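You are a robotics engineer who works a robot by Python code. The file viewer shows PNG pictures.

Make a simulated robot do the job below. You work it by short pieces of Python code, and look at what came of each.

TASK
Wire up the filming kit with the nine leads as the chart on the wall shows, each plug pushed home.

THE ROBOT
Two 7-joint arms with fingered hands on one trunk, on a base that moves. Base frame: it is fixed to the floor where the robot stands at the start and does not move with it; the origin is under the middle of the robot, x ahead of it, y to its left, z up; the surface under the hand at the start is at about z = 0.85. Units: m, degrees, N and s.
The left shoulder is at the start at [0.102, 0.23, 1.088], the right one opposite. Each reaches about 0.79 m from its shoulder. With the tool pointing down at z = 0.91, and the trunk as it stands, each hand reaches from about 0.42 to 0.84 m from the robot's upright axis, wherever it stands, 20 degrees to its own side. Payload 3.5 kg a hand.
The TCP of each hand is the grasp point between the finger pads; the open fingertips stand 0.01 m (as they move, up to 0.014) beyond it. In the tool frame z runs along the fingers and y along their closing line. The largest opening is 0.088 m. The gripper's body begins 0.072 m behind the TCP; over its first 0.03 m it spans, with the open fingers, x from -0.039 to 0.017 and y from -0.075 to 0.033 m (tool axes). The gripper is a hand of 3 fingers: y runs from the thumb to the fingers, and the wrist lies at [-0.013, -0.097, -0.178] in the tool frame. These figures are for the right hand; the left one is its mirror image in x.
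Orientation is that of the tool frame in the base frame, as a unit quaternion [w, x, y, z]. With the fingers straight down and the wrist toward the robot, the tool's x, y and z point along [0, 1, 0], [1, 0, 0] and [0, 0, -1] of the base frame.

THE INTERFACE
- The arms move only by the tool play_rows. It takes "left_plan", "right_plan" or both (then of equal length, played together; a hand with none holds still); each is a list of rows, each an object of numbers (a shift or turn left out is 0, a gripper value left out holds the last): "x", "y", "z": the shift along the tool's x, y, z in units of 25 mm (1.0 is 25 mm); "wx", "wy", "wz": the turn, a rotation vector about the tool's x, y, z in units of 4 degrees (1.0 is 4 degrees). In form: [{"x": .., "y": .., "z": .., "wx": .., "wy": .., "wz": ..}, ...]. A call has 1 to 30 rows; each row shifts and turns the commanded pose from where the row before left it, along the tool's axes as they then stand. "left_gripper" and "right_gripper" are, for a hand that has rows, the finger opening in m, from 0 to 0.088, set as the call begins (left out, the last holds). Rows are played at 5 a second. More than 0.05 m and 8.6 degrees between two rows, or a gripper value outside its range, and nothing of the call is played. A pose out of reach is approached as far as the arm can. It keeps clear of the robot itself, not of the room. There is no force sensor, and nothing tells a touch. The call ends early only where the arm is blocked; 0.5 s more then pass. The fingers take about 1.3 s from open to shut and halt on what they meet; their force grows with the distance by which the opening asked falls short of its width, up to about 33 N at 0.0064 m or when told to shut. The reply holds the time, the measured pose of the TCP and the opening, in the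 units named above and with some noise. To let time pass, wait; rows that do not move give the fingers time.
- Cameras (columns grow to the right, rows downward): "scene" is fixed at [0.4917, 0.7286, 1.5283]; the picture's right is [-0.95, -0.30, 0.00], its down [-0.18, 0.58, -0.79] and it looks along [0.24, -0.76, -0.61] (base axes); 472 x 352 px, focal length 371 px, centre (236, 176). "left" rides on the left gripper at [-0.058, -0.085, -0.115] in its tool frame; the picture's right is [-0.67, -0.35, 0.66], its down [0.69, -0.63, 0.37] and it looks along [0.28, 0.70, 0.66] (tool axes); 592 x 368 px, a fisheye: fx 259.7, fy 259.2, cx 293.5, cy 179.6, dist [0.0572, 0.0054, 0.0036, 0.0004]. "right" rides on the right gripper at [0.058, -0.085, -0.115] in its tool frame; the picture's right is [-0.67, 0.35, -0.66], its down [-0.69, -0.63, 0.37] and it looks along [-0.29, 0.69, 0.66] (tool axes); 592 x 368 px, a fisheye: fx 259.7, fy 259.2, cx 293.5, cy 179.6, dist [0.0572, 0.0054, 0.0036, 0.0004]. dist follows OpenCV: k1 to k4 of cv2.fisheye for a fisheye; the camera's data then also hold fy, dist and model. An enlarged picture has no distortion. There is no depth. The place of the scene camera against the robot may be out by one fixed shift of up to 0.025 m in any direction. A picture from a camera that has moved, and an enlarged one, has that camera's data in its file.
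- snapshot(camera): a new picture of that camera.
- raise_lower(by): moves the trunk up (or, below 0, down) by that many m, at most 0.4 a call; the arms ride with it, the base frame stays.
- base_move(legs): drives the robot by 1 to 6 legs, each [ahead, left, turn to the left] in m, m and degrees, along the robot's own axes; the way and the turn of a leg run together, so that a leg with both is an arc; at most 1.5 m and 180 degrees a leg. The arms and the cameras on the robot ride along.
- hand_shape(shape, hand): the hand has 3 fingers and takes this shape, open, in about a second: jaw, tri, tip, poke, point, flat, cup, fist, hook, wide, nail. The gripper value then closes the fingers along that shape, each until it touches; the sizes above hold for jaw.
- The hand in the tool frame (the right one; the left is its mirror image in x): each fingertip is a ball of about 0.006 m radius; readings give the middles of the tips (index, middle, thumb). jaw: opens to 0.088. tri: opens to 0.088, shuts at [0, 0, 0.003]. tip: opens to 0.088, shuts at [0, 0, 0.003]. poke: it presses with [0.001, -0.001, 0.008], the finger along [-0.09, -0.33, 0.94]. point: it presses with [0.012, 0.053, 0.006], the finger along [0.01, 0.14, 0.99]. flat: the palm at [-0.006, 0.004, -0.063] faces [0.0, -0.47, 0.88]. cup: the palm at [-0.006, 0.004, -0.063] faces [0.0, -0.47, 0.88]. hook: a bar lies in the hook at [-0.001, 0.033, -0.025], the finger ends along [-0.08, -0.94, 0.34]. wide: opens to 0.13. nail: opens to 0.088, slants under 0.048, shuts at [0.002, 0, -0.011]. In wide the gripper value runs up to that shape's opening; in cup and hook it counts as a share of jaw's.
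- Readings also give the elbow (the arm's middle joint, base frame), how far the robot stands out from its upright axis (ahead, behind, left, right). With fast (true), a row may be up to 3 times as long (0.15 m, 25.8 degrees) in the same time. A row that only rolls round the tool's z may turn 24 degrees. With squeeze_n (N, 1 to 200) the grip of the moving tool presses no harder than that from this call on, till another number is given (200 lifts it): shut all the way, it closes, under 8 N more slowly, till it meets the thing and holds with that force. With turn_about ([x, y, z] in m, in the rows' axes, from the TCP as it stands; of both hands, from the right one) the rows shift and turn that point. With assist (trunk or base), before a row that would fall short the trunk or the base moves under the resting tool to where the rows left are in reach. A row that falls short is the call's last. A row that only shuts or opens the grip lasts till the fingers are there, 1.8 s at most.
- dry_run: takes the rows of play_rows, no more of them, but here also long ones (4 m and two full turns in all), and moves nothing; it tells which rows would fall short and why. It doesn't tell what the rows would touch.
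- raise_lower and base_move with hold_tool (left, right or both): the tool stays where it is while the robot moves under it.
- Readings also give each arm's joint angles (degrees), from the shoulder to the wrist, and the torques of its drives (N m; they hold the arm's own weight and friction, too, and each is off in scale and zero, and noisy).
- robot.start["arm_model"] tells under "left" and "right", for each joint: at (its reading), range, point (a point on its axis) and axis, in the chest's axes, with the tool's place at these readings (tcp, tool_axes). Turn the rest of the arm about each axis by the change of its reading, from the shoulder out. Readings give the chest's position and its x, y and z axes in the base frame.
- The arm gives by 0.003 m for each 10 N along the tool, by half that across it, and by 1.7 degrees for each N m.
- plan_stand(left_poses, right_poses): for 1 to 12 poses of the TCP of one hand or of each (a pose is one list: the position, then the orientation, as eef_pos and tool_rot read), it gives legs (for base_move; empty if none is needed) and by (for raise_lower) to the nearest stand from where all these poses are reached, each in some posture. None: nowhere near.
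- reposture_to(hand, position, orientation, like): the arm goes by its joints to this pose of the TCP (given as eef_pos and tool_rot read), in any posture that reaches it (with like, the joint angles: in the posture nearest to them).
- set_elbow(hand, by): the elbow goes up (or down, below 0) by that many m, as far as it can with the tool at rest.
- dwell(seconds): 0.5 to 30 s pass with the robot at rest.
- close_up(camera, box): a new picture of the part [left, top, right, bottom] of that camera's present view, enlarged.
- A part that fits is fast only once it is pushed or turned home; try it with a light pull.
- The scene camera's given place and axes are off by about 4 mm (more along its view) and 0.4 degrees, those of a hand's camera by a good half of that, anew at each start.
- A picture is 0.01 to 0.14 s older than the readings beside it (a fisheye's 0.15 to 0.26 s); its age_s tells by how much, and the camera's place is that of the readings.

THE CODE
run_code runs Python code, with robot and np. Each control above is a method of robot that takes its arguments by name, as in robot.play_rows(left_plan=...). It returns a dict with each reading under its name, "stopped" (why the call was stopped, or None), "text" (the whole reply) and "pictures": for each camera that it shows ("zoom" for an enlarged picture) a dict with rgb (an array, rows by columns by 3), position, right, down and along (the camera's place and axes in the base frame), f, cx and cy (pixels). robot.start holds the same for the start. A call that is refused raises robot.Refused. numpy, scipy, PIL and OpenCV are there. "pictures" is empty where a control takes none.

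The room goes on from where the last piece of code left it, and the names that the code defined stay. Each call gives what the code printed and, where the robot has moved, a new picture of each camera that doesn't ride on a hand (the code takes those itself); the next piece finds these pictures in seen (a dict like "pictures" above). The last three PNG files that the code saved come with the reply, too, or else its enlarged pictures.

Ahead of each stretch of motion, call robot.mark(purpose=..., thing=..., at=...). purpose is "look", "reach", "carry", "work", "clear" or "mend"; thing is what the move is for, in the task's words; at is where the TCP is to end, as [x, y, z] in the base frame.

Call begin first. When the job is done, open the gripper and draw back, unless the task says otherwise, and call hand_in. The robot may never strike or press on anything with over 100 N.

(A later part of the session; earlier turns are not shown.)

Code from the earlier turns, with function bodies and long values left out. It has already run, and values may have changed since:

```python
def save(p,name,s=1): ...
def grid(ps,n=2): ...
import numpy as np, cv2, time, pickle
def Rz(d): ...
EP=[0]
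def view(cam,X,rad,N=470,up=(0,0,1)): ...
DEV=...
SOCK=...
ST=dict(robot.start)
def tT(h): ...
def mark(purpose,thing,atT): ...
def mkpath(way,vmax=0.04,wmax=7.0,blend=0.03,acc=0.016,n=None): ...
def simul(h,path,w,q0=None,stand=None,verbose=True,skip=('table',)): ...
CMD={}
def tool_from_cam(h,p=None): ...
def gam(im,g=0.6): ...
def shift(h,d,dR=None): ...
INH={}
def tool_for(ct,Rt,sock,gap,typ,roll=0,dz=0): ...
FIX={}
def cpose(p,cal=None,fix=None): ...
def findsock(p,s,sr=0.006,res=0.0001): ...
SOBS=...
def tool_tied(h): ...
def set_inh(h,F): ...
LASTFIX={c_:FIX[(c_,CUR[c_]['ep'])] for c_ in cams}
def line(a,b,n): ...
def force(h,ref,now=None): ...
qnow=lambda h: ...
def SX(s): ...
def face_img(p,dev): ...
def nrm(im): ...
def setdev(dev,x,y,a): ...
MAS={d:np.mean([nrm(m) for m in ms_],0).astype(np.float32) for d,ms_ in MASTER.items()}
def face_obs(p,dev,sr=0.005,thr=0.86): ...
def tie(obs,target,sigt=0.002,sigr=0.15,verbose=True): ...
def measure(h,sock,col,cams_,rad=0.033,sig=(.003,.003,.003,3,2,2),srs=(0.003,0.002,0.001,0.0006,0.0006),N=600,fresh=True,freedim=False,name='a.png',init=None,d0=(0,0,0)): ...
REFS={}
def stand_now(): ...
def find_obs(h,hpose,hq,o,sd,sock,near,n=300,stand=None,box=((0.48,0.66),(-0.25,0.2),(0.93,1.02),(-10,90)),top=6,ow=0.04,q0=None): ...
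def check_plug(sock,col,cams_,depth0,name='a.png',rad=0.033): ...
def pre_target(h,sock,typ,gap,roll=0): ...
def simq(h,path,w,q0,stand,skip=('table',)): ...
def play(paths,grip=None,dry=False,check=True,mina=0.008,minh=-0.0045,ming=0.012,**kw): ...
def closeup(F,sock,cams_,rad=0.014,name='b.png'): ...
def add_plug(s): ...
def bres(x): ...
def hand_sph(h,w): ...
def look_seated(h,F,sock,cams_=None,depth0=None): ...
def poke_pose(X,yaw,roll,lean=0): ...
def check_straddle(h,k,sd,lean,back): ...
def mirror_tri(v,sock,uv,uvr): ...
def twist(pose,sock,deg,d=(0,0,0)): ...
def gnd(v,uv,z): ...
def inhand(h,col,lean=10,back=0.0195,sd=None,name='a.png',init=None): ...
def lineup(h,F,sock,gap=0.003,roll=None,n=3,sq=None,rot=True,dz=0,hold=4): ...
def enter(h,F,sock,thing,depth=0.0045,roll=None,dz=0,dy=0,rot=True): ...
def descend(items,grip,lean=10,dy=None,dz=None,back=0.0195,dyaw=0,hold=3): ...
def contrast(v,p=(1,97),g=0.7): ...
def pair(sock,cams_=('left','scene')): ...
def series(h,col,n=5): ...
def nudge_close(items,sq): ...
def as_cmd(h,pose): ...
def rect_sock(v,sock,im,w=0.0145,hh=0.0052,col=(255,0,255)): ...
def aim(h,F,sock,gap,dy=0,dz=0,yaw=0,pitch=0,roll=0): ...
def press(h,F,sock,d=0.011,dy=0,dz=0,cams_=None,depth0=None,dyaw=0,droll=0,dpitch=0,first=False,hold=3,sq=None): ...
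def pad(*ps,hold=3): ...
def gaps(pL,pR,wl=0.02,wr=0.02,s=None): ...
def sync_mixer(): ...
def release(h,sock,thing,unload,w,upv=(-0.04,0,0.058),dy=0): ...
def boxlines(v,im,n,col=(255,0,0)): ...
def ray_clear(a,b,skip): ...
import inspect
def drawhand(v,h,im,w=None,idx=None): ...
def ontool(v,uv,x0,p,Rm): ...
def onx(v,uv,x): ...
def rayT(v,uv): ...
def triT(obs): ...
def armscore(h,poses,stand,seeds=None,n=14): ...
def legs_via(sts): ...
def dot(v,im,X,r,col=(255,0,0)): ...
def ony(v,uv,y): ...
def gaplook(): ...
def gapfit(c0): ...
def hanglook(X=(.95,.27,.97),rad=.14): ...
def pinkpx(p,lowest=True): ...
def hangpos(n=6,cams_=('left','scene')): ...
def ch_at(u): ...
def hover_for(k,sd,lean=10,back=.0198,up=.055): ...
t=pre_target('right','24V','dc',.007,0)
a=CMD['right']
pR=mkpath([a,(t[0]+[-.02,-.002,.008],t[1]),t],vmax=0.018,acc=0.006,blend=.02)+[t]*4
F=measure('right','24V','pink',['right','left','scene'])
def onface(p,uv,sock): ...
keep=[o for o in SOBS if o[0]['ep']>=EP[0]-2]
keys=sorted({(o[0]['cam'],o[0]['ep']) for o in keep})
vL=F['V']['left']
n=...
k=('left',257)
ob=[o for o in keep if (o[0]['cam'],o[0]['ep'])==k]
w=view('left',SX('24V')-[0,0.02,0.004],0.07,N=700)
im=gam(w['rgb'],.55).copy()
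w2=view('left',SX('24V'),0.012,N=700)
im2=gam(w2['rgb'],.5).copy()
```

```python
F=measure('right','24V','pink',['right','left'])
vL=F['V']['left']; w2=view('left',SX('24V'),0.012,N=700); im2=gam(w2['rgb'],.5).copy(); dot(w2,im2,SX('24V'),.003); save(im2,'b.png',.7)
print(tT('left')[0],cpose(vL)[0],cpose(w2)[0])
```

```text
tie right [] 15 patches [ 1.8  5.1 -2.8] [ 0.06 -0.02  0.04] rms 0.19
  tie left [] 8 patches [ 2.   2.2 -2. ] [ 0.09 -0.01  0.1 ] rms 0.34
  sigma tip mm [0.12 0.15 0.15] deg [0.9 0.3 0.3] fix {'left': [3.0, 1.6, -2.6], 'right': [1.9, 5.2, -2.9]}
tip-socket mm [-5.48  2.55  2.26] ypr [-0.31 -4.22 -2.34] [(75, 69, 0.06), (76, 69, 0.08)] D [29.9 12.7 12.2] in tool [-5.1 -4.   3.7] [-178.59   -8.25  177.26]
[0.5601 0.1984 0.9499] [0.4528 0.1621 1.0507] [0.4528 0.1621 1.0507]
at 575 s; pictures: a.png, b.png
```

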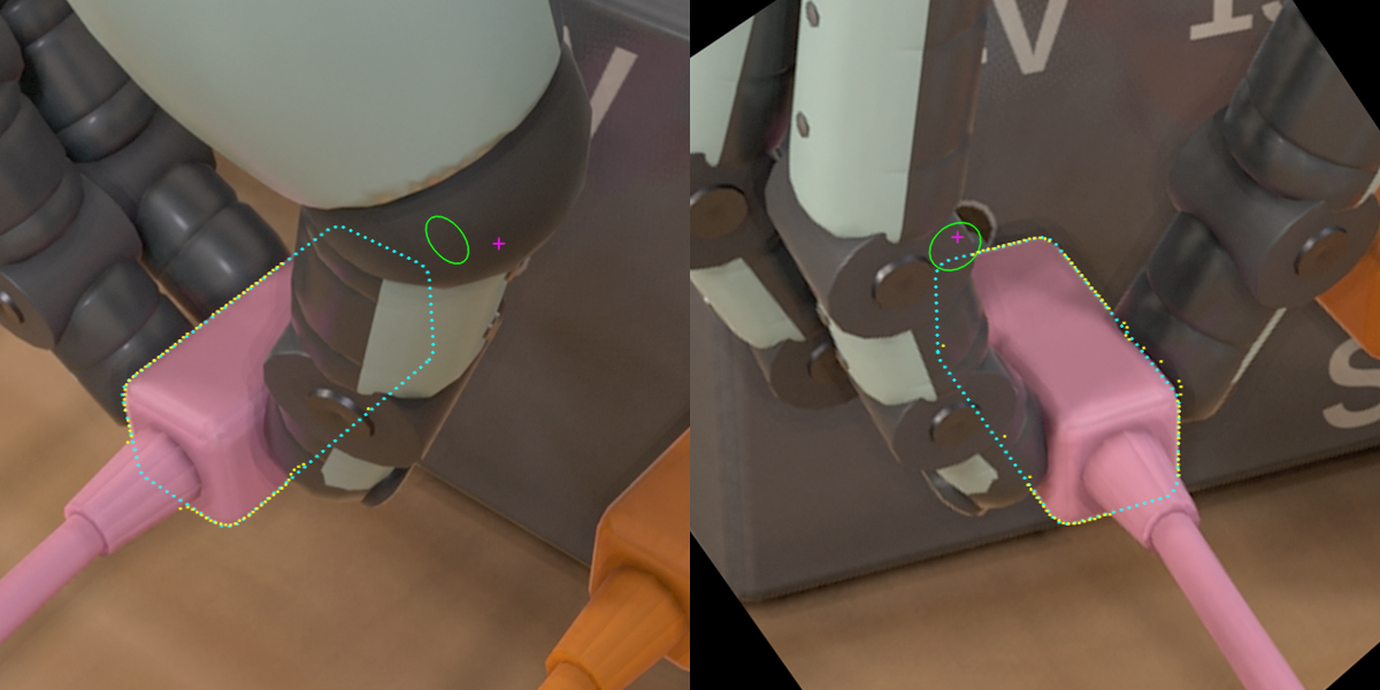

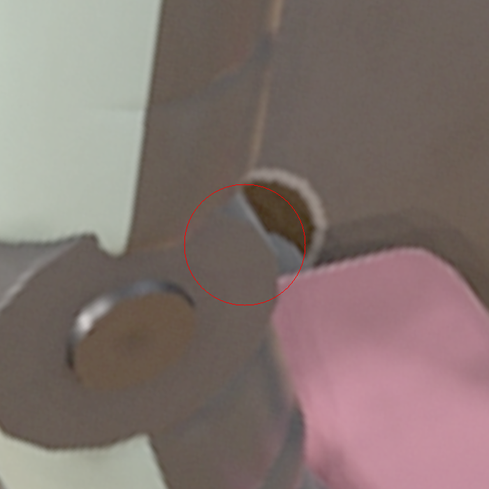

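```python
MS_OLD=MAS['supply'].copy(); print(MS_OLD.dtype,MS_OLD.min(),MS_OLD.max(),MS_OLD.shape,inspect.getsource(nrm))
ims=[]; NEW={}
for k in (('right',256),('left',256)):
    ob=[o for o in keep if (o[0]['cam'],o[0]['ep'])==k]
    near=[o for o in ob if isinstance(o[1],str) or (SX(o[1])[1]>SX('24V')[1]-0.011)]
    ws=[o[0] for o in ob if not isinstance(o[1],str)]; w=ws[-1]
    ob2=face_obs(w,'supply',sr=0.004,thr=.82); ob2=[o for o in ob2 if o[1][1]>SX('24V')[1]-0.011]
    uv,sc=findsock(w,'24V',sr=.003); tie(ob2+[(w,'24V',uv)]*3,'24V'); print(k,onface(w,uv,'24V'),sc)
    NEW[k[0]]=face_img(w,'supply'); ims.append(NEW[k[0]][:,:620])
def g2(a): a=a-a[a!=0].min() if (a!=0).any() else a; return cv2.cvtColor(np.clip(a/np.percentile(a,99.5)*255,0,255).astype(np.uint8),cv2.COLOR_GRAY2RGB)
save(grid([g2(MS_OLD[:,:620])]+[g2(i) for i in ims],2),'a.png',1.1)
```

```text
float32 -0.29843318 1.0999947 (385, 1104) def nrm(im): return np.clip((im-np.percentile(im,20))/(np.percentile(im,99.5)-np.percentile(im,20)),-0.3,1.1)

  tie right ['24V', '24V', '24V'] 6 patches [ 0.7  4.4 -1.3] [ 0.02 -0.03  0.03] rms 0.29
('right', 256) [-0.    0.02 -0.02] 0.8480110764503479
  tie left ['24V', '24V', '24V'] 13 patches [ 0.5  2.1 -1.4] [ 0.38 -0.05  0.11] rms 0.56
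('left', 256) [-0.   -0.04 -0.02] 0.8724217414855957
at 575 s; pictures: a.png
```

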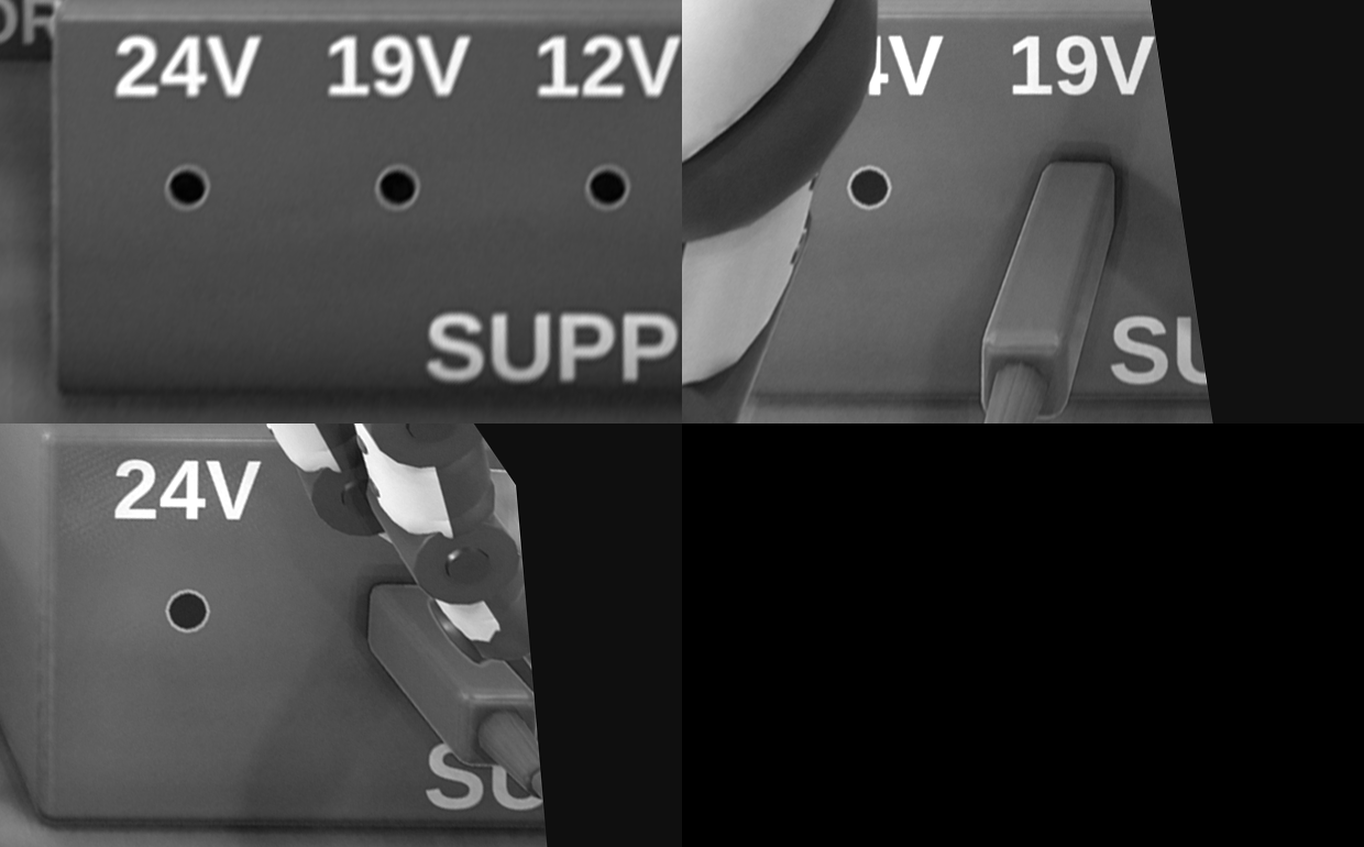

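```python
F=measure('right','24V','pink',['right','left'])
set_inh('right',F); t=aim('right',F,'24V',.002,dy=-.0002,roll=-2)
play({'right':line(CMD['right'],t,3)+[t]*4},check=False)
F=measure('right','24V','pink',['right','left'])
```

```text
tie right [] 15 patches [ 1.8  5.1 -2.8] [ 0.06 -0.02  0.04] rms 0.2
  tie left [] 8 patches [ 2.   2.2 -2. ] [ 0.09 -0.01  0.1 ] rms 0.34
  sigma tip mm [0.13 0.15 0.15] deg [1.  0.3 0.3] fix {'left': [2.9, 1.7, -2.5], 'right': [1.9, 5.2, -2.9]}
tip-socket mm [-5.45  2.51  2.26] ypr [-0.39 -4.28 -2.34] [(71, 67, 0.05), (68, 63, 0.07)] D [29.9 12.7 12.2] in tool [-5.1 -4.   3.7] [-178.51   -8.2   177.25]
  tie right [] 13 patches [ 0.9  4.8 -2.1] [ 0.02 -0.04  0.04] rms 0.18
  tie left [] 9 patches [ 2.4  2.2 -2.4] [ 0.05 -0.01  0.11] rms 0.22
  sigma tip mm [0.13 0.14 0.14] deg [1.  0.3 0.2] fix {'left': [3.2, 1.8, -2.9], 'right': [1.0, 4.9, -2.2]}
tip-socket mm [-2.18 -0.34  0.37] ypr [-0.06 -0.28 -2.28] [(77, 71, 0.06), (71, 67, 0.04)] D [29.9 12.7 12.2] in tool [-5.2 -4.   3.7] [-178.81   -8.28  177.12]
at 577 s; pictures: scene, a.png
```

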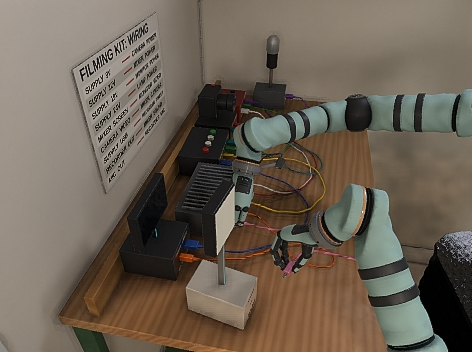

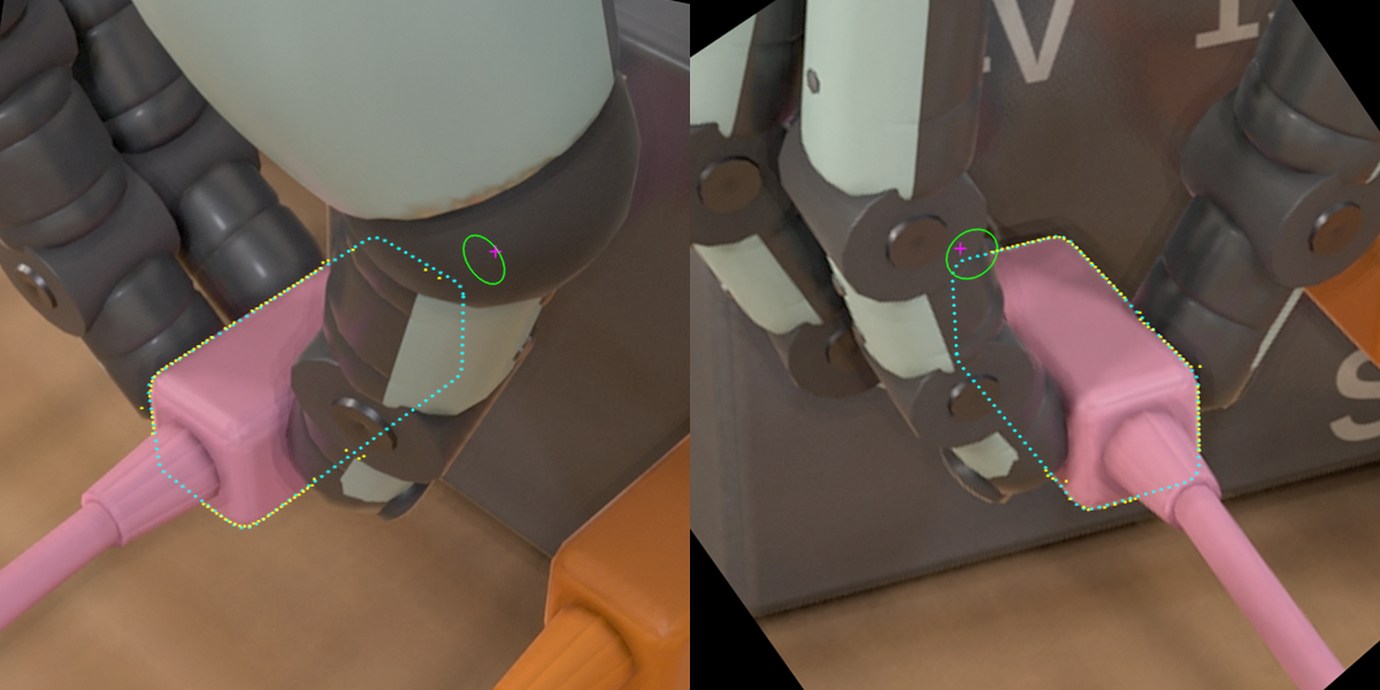

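```python
enter('right',F,'24V','pink lead, plug into SUPPLY 24V',depth=0.0045,dy=-.0003)
F=measure('right','24V','pink',['right','left'])
```

```text
force [ 4.6  0.5 -0.4] w 0.0095
  tie right [] 13 patches [ 0.6  5.1 -2.9] [ 0.04 -0.03  0.04] rms 0.18
  tie left [] 9 patches [ 2.3  2.2 -2.2] [ 0.07 -0.01  0.1 ] rms 0.24
  sigma tip mm [0.13 0.15 0.15] deg [1.1 0.3 0.3] fix {'left': [2.9, 1.8, -2.6], 'right': [0.7, 5.2, -3.0]}
tip-socket mm [ 2.24 -0.35  0.42] ypr [ 1.92  0.28 -1.93] [(75, 74, 0.06), (64, 60, 0.05)] D [29.9 12.7 12.2] in tool [-3.5 -4.2  3.5] [179.24  -8.1  177.92]
at 579 s; pictures: scene, a.png
```

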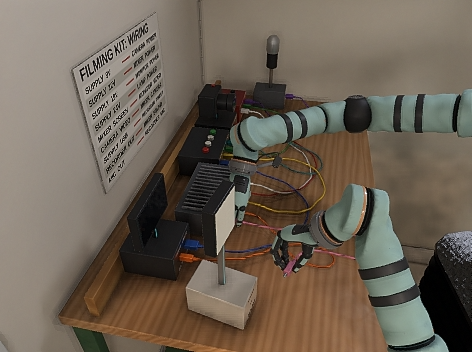

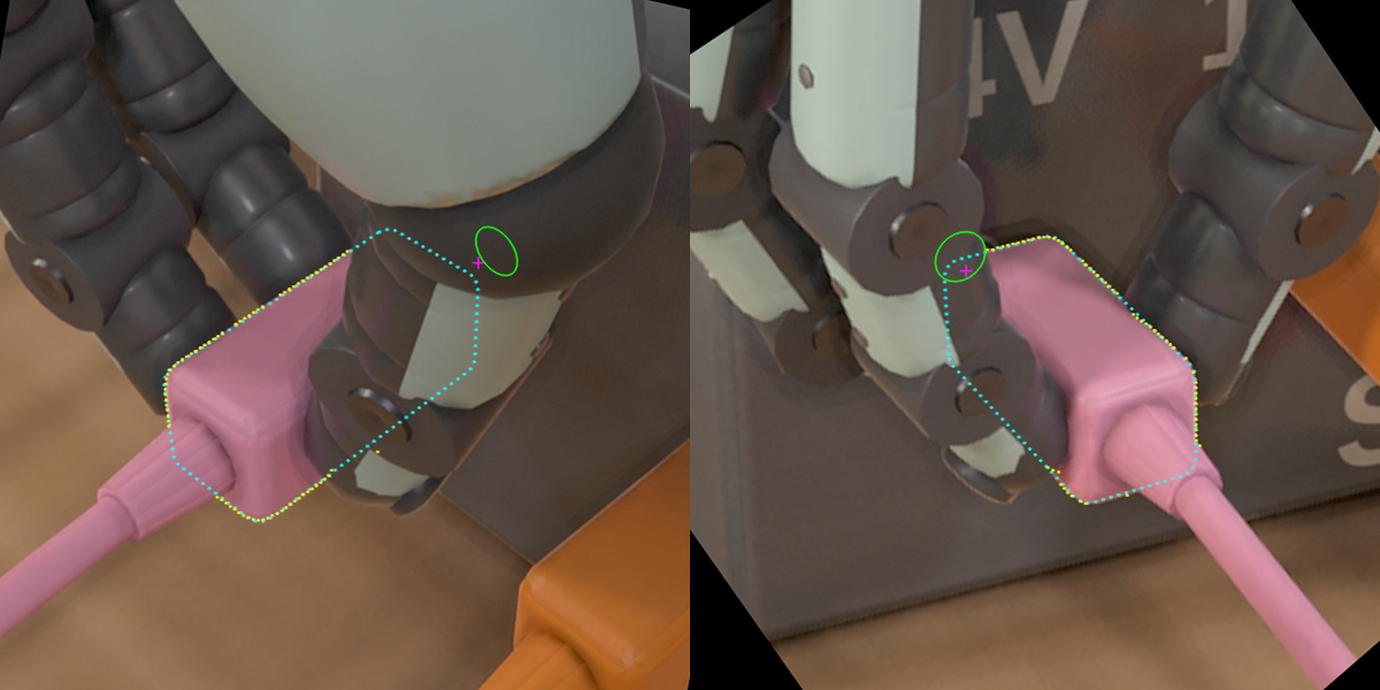

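```python
G=press('right',F,'24V',d=.0102,dy=-.0005,dz=-.0002,cams_=['right','left'],first=True,sq=19,hold=4,depth0=.0085)
```

```text
force [ 9.1 -1.  -0.5] w 0.0079 [[0.003, 0.0089, 0.0031], [-0.01, 0.0095, 0.003], [0.003, -0.0111, 0.002]]
  tie right [] 15 patches [ 1.   4.3 -2.1] [ 0.02 -0.05  0.04] rms 0.17
  tie left [] 9 patches [ 1.1  1.1 -1.7] [ 0.04 -0.02  0.08] rms 0.44
tip-socket mm [ 6.2  -0.23  0.13] ypr [-1.97  1.56 -0.95] [(84, 82, 0.07), (73, 63, 0.1)] D [29.9 12.7 12.2] in tool [ 0.4 -3.5  3.1] [-176.66   -9.34  178.22]
at 582 s; pictures: scene, a.png
```

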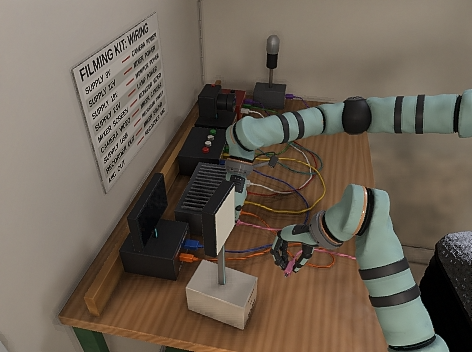

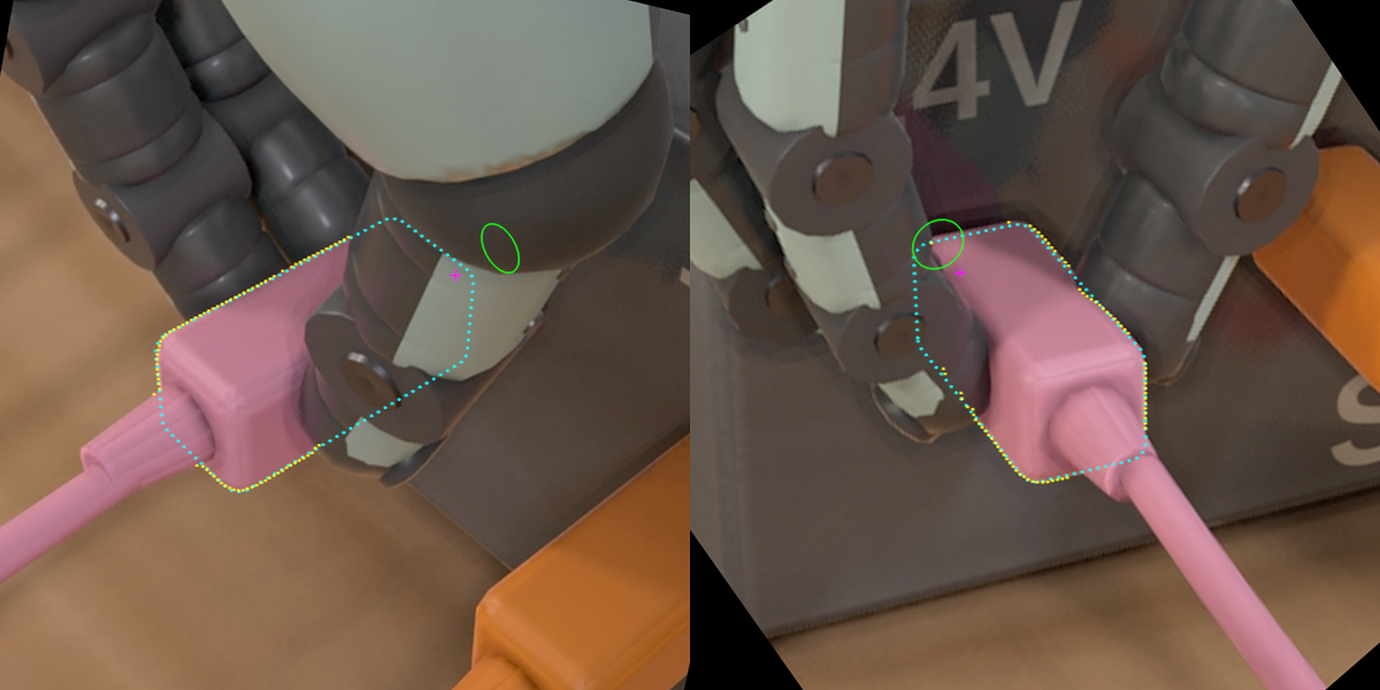

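```python
G=look_seated('right',G,'24V',['right','left'],.0075); print(force('right',REFS['right']))
tp,tR=tool_tied('right'); Rs=Rz(SOCK['24V'][2]); print('tips rel socket',((np.array(ST['right_fingertips'])@tR.T+tp-SX('24V'))@Rs*1000).round(1))
```

```text
tie right [] 14 patches [ 1.   4.3 -2.1] [ 0.02 -0.05  0.04] rms 0.18
  tie left [] 9 patches [ 0.8  1.2 -1.6] [ 0.05 -0.01  0.08] rms 0.44
tip-socket mm [ 6.23 -0.21  0.19] ypr [-2.05  1.3  -0.79] [(84, 83, 0.08), (79, 72, 0.12)] D [29.9 12.7 12.2] in tool [ 0.4 -3.4  3.1] [-176.59   -9.08  178.37]
[ 9.1 -1.  -0.5]
tips rel socket [[-20.6  12.9   0.5]
 [ -7.8  13.8   2.4]
 [-20.3  -7.1   1.5]]
at 582 s; pictures: a.png
```

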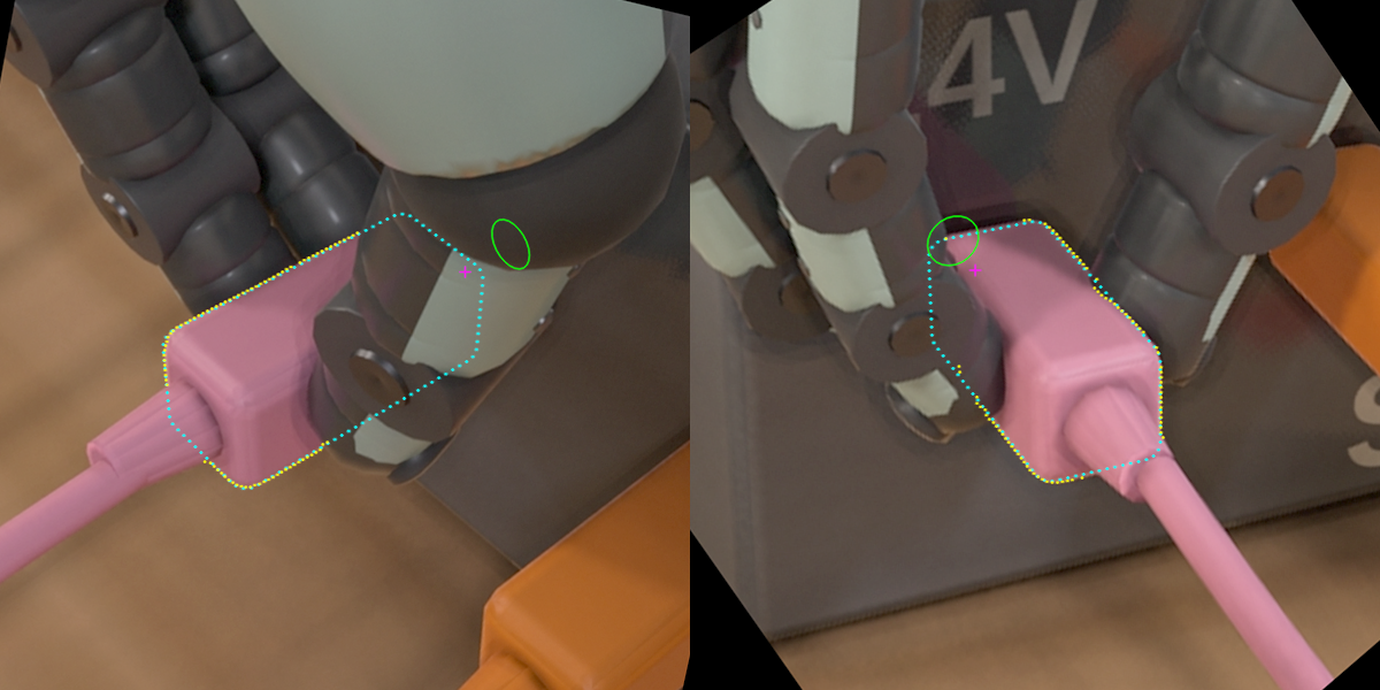

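```python
Rs=Rz(SOCK['24V'][2]); a=CMD['right']; print('cmd-actual',((a[0]-tool_from_cam('right')[0])*1000).round(1))
u=(a[0]+Rs@[-.0028,0,0],a[1]); b=(a[0]+Rs@[-.0098,-.0005,-.0003],a[1])
mark('mend','pink lead, plug into SUPPLY 24V',b[0])
play({'right':[u]},check=False,minh=-.008)
play({'right':[u]+line(u,b,2)+[b]*3},{'right':0.019},check=False,minh=-.008)
G=look_seated('right',G,'24V',['right','left'],.0065); print(force('right',REFS['right']),ST['right_fingertips'])
tp,tR=tool_tied('right'); print('tips in plug frame',((np.array(ST['right_fingertips'])@tR.T+tp-G['c'])@G['R']*1000).round(1).tolist())
```

```text
cmd-actual [ 3.  -1.9 -2.7]
  tie right [] 15 patches [ 0.   4.3 -4.5] [ 0.02 -0.03  0.05] rms 0.17
  tie left [] 12 patches [ 1.6  1.8 -2. ] [ 0.01 -0.01  0.09] rms 0.3
tip-socket mm [ 7.75 -0.02  0.27] ypr [ 4.16 -1.72 -2.15] [(76, 74, 0.11), (101, 78, 0.13)] D [29.9 12.7 12.2] in tool [-8.7 -3.5  4.1] [176.99  -6.18 178.01]
[ 0.2  0.3 -0. ] [[0.0055, 0.0152, 0.0032], [-0.0104, 0.0153, 0.003], [-0.0001, -0.0167, 0.0023]]
tips in plug frame [[-13.2, 19.5, 0.2], [2.6, 18.7, 2.1], [-9.4, -12.7, 0.4]]
at 585 s; pictures: scene, a.png
```

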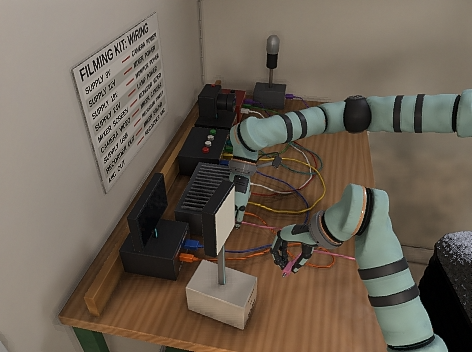

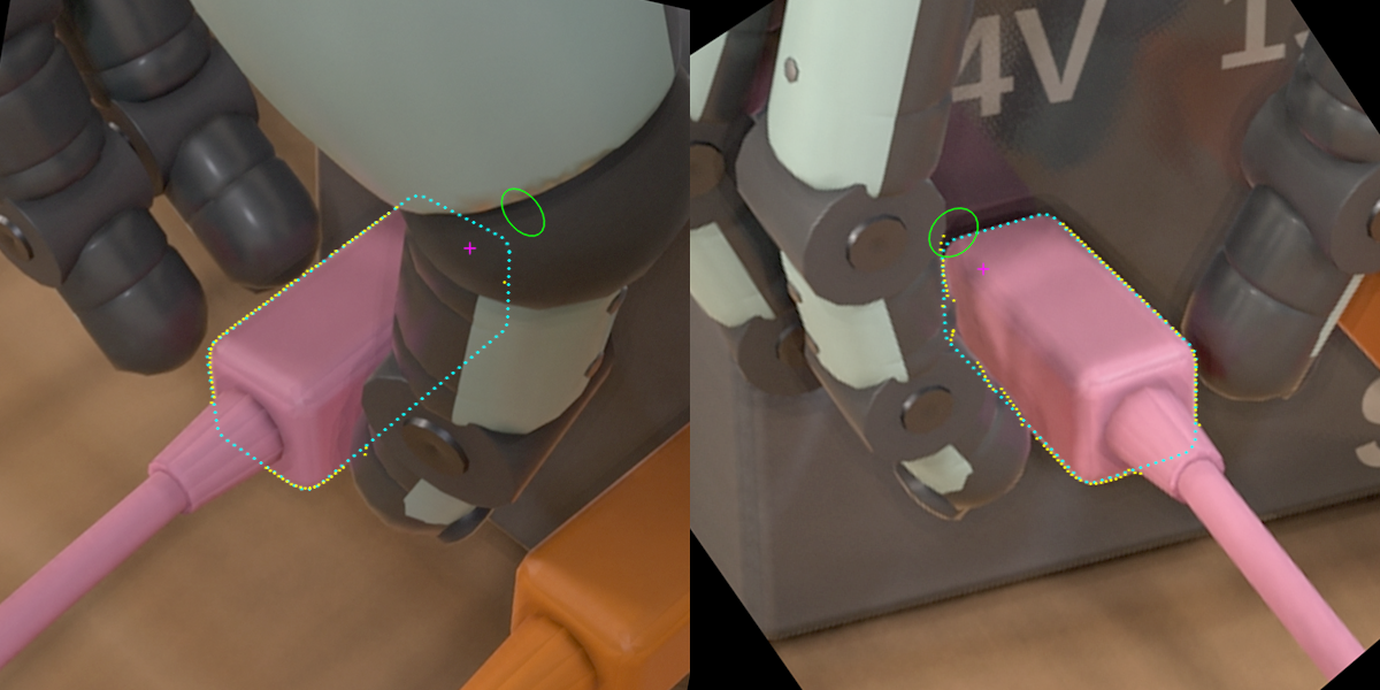

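```python
t=shift('right',Rs@[.003,.0003,0])
play({'right':[t]*5},{'right':0.0},check=False,minh=-.008,squeeze_n=14); REFS['right']=dict(ST); print(ST['right_fingertips'])
a=CMD['right']; b=(a[0]+Rs@[.0058,-.0004,-.0002],a[1])
mark('work','pink lead, plug into SUPPLY 24V',b[0])
play({'right':line(a,b,3)+[b]*5},check=False,minh=-.008)
G=look_seated('right',G,'24V',['right','left'],.0085); print(force('right',REFS['right']),ST['right_fingertips'])
tp,tR=tool_tied('right'); print('tips rel socket',((np.array(ST['right_fingertips'])@tR.T+tp-SX('24V'))@Rs*1000).round(1).tolist())
```

```text
[[0.0052, 0.0085, 0.003], [-0.0091, 0.0091, 0.0039], [-0.0002, -0.012, 0.0025]]
  tie right [] 14 patches [ 0.1  4.3 -3.9] [ 0.04 -0.02  0.04] rms 0.17
  tie left [] 9 patches [ 0.8  1.7 -3. ] [0.06 0.01 0.09] rms 0.4
tip-socket mm [ 8.37 -0.09 -0.18] ypr [ 0.64  1.98 -1.55] [(82, 77, 0.08), (63, 54, 0.11)] D [29.9 12.7 12.2] in tool [-2.8 -4.2  3.6] [-179.35   -9.88  177.96]
[ 8.8 -1.6 -0.2] [[0.0044, 0.0079, 0.0038], [-0.0084, 0.0076, 0.0042], [0.0031, -0.0121, 0.0024]]
tips rel socket [[-23.0, 11.6, -0.5], [-10.3, 11.5, 0.9], [-21.5, -8.4, 1.0]]
at 588 s; pictures: scene, a.png
```

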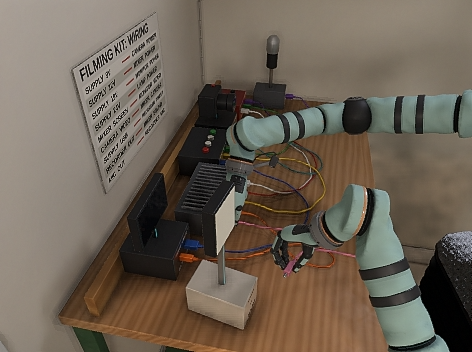

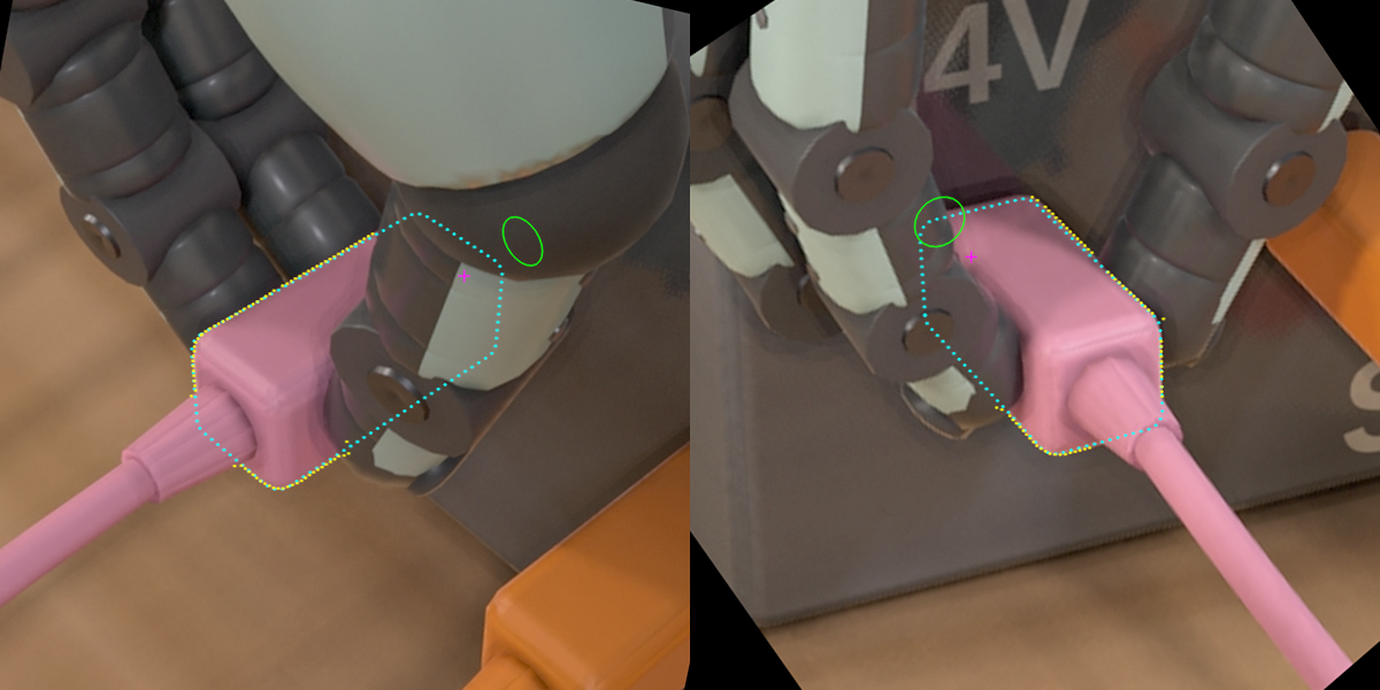

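```python
a=CMD['right']; b=(a[0]+Rs@[.002,.0003,-.0009],a[1])
play({'right':line(a,b,2)+[b]*5},check=False,minh=-.008)
G=look_seated('right',G,'24V',['right','left'],.0085); print(force('right',REFS['right']),ST['right_fingertips'])
tp,tR=tool_tied('right'); print('tips rel socket',((np.array(ST['right_fingertips'])@tR.T+tp-SX('24V'))@Rs*1000).round(1).tolist())
closeup(G,'24V',['left'],rad=.012)
```

```text
tie right [] 14 patches [ 0.1  4.5 -4.1] [ 0.03 -0.02  0.04] rms 0.17
  tie left [] 9 patches [ 0.7  1.8 -3. ] [0.06 0.02 0.09] rms 0.37
tip-socket mm [8.99 0.07 0.19] ypr [ 0.71  0.52 -1.14] [(83, 82, 0.07), (60, 56, 0.16)] D [29.9 12.7 12.2] in tool [-2.9 -4.1  3.6] [-179.42   -8.41  178.37]
[10.4 -2.1  0.2] [[0.0056, 0.0088, 0.0031], [-0.0084, 0.0076, 0.0042], [0.0014, -0.0118, 0.0024]]
tips rel socket [[-23.8, 12.5, -0.1], [-9.8, 11.6, 0.7], [-19.3, -8.0, 1.0]]
at 589 s; pictures: scene, a.png, b.png
```

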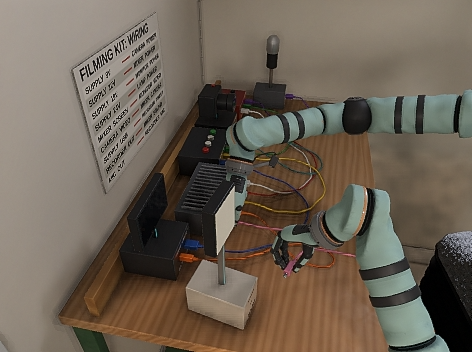

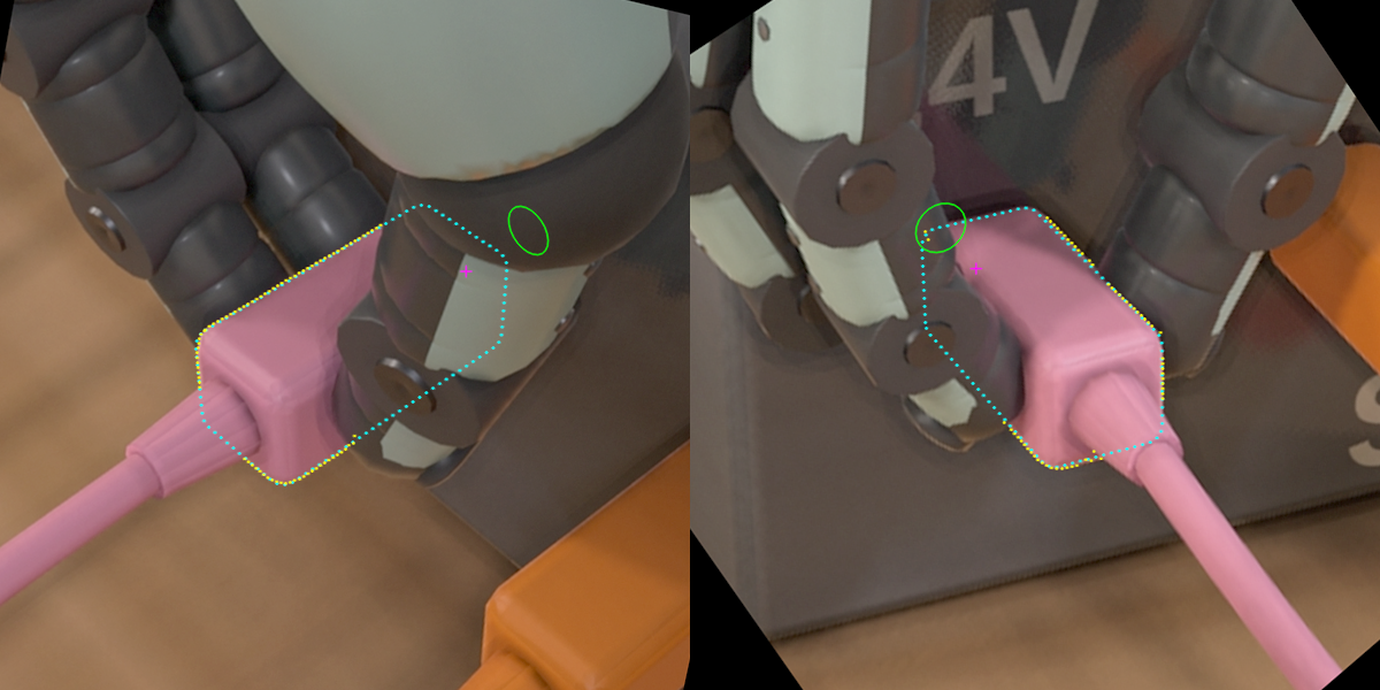

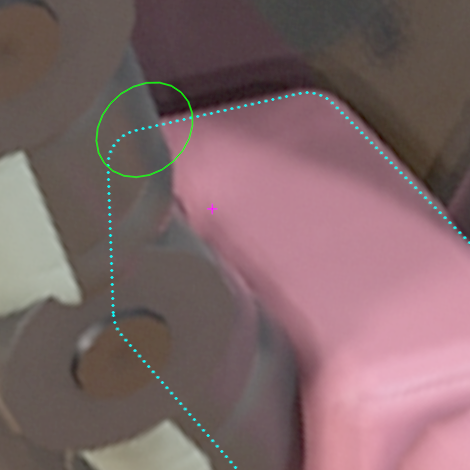

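```python
mark('work','pink lead, plug in SUPPLY 24V',CMD['right'][0]+Rs@[-.006,0,0])
a=CMD['right']; b=(a[0]+Rs@[-.006,.0006,0],a[1]); play({'right':line(a,b,3)+[b]*4},check=False,minh=-.008); print(force('right',REFS['right']))
G=look_seated('right',G,'24V',['right','left'],.0088)
TLp=tool_for(*INH['left'],'lamp',0.004,'dc',0); ql=simq('left',mkpath([CMD['left'],TLp]),.008,qnow('left'),stand_now())[0]; print(np.degrees(ql).round(0))
o=find_obs('left',TLp,ql,'right','R','lamp',np.array([.64,.14,.96]),n=600,box=((0.50,0.70),(0.02,0.18),(0.92,1.02),(-70,30)),ow=0.02,top=10)
```

```text
[-1.5 -1.2 -1.2]
  tie right [] 14 patches [-0.2  4.3 -3.1] [ 0.02 -0.03  0.04] rms 0.17
  tie left [] 8 patches [ 0.8  0.7 -1. ] [ 0.02 -0.02  0.05] rms 0.37
tip-socket mm [8.79 0.03 0.34] ypr [ 2.04 -1.06 -2.12] [(83, 78, 0.08), (55, 51, 0.1)] D [29.9 12.7 12.2] in tool [-4.9 -4.4  3.6] [179.12  -6.84 177.68]
[  60.   22.  -24.   71.  109. -108.  -43.]
-0.0141 [0.639 0.137 0.946] -6 {'scene': [-0.0222, -0.0256], 'other': [0.0119, 0.0056], 'px': [270.0, 124.0], 'dist': np.float64(0.27), 'graze': 7, 'elev': 37}
-0.0141 [0.652 0.154 0.953] -6 {'scene': [-0.0222, -0.0256], 'other': [0.0125, 0.0064], 'px': [250.0, 128.0], 'dist': np.float64(0.25), 'graze': 5, 'elev': 41}
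-0.0141 [0.657 0.128 0.96 ] -6 {'scene': [-0.0222, -0.0256], 'other': [0.0136, 0.0072], 'px': [252.0, 112.0], 'dist': np.float64(0.28), 'graze': 3, 'elev': 39}
-0.0141 [0.636 0.12  0.955] -11 {'scene': [-0.0222, -0.0256], 'other': [0.0111, 0.0051], 'px': [264.0, 114.0], 'dist': np.float64(0.28), 'graze': 8, 'elev': 37}
-0.0141 [0.659 0.144 0.969] 5 {'scene': [-0.0222, -0.0256], 'other': [0.0146, 0.008], 'px': [255.0, 136.0], 'dist': np.float64(0.28), 'graze': -1, 'elev': 41}
-0.0142 [0.646 0.166 0.962] 14 {'scene': [-0.0222, -0.0256], 'other': [0.013, 0.008], 'px': [265.0, 165.0], 'dist': np.float64(0.27), 'graze': -1, 'elev': 42}
-0.0142 [0.661 0.146 0.978] 0 {'scene': [-0.0222, -0.0256], 'other': [0.0144, 0.0078], 'px': [240.0, 131.0], 'dist': np.float64(0.28), 'graze': 1, 'elev': 43}
-0.0142 [0.658 0.139 0.938] 5 {'scene': [-0.0222, -0.0256], 'other': [0.0137, 0.0078], 'px': [278.0, 123.0], 'dist': np.float64(0.26), 'graze': -1, 'elev': 35}
-0.0142 [0.658 0.12  0.947] 19 {'scene': [-0.0222, -0.0256], 'other': [0.0108, 0.0086], 'px': [298.0, 144.0], 'dist': np.float64(0.29), 'graze': -7, 'elev': 33}
-0.0142 [0.66  0.118 0.973] -7 {'scene': [-0.0222, -0.0256], 'other': [0.014, 0.0074], 'px': [244.0, 108.0], 'dist': np.float64(0.29), 'graze': 2, 'elev': 40}
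at 591 s; pictures: scene, a.png
```

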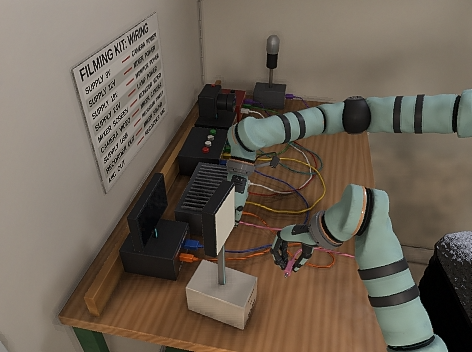

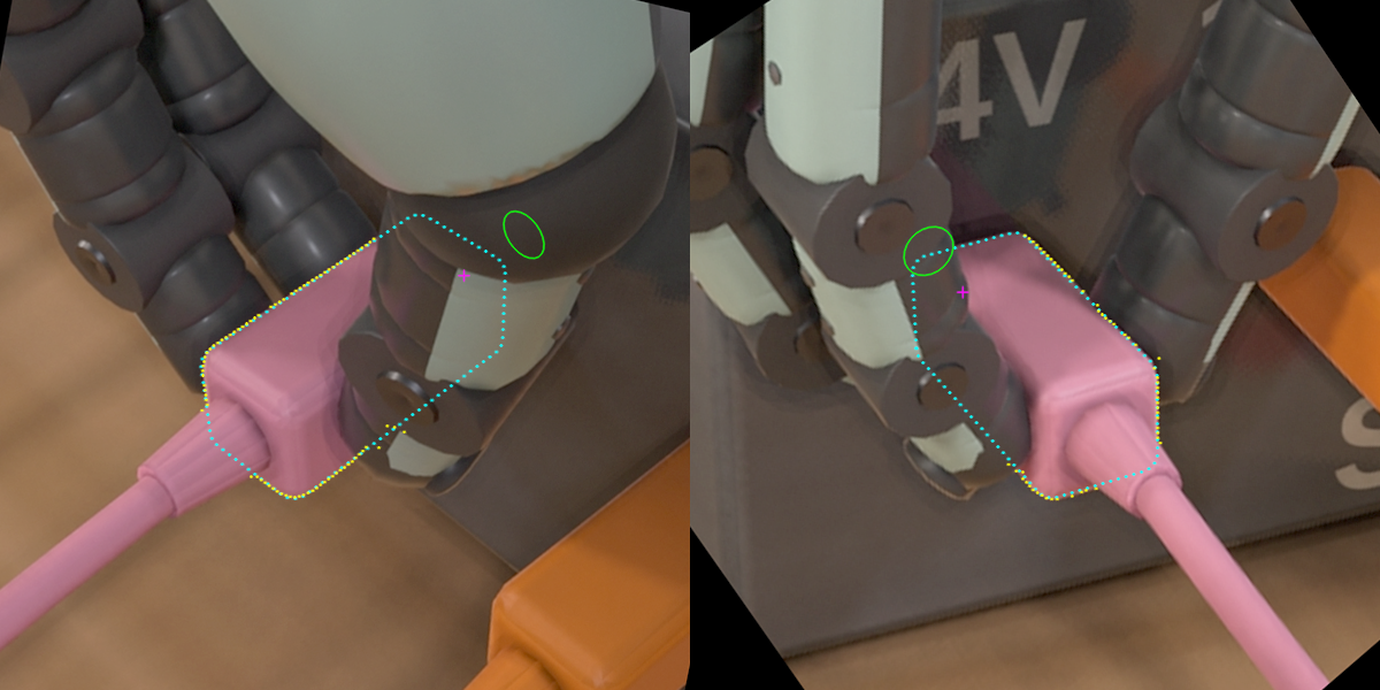

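```python
a=CMD['right']; t=(a[0]+Rs@[.0012,0,0],a[1]); up=(t[0]+[-.045,.012,.062],a[1])
pR=[t,t]+mkpath([t,(t[0]+Rs@[-.008,0,.028],a[1]),up],vmax=0.03)+[up]*3; simul('right',pR,.02); print(min(gaps([CMD['left']]*len(pR),pR)))
mark('clear','pink lead',up[0])
play({'right':[t]},check=False,minh=-.008)
play({'right':pR},{'right':.02},minh=-.008)
G=check_plug('24V','pink',['left','right'],.0088,'a.png'); add_plug('24V')
G19=check_plug('19V','orange',['left','right'],.0088,'b.png')
G12=check_plug('12V','yellow',['left','right'],.0088,'c.png')
```

```text
right 10 rows; hand (0.003, 'supply', 14, 0) arm (0.0959, 'supply', 15, 0) ikerr 0.0002 margin (42, 5, 3) q [ 71.  52. -51.  79. 121. -77. -28.] elbow [ 0.436 -0.231  1.103]
0.082
  tie left [] 10 patches [ 1.2  0.6 -1.3] [-0.   -0.01  0.07] rms 0.17
  tie right [] 22 patches [-0.7  3.8 -1.4] [ 0.05 -0.01  0.07] rms 0.13
tip-socket mm [8.71 0.12 0.39] ypr [ 2.02 -1.44 -3.36] [(142, 139, 0.1), (138, 135, 0.05)] D [29.9 12.7 12.2] in tool [-40.4 -17.2  69.6] [179.21  -6.49 176.5 ]
  tie left [] 21 patches [ 1.2  0.5 -1.3] [ 0.01 -0.01  0.08] rms 0.21
  tie right [] 28 patches [-0.7  3.7 -1.5] [ 0.07 -0.06  0.08] rms 0.18
tip-socket mm [ 8.66 -0.2   0.44] ypr [-0.59 -2.31  0.27] [(145, 143, 0.06), (150, 149, 0.04)] D [29.9 12.7 12.2] in tool [-39.5 -54.6  69.6] [-178.15   -5.65  179.74]
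  tie left [] 22 patches [ 1.1  0.7 -1.3] [-0.01 -0.03  0.08] rms 0.26
  tie right [] 24 patches [-0.7  3.7 -1.5] [ 0.06 -0.06  0.05] rms 0.17
tip-socket mm [8.59 0.08 0.56] ypr [ 0.66 -1.36  1.01] [(141, 135, 0.11), (122, 120, 0.07)] D [29.9 12.7 12.2] in tool [-38.6 -93.   68.8] [-179.43   -6.61 -179.34]
at 595 s; pictures: scene, a.png, b.png, c.png
```

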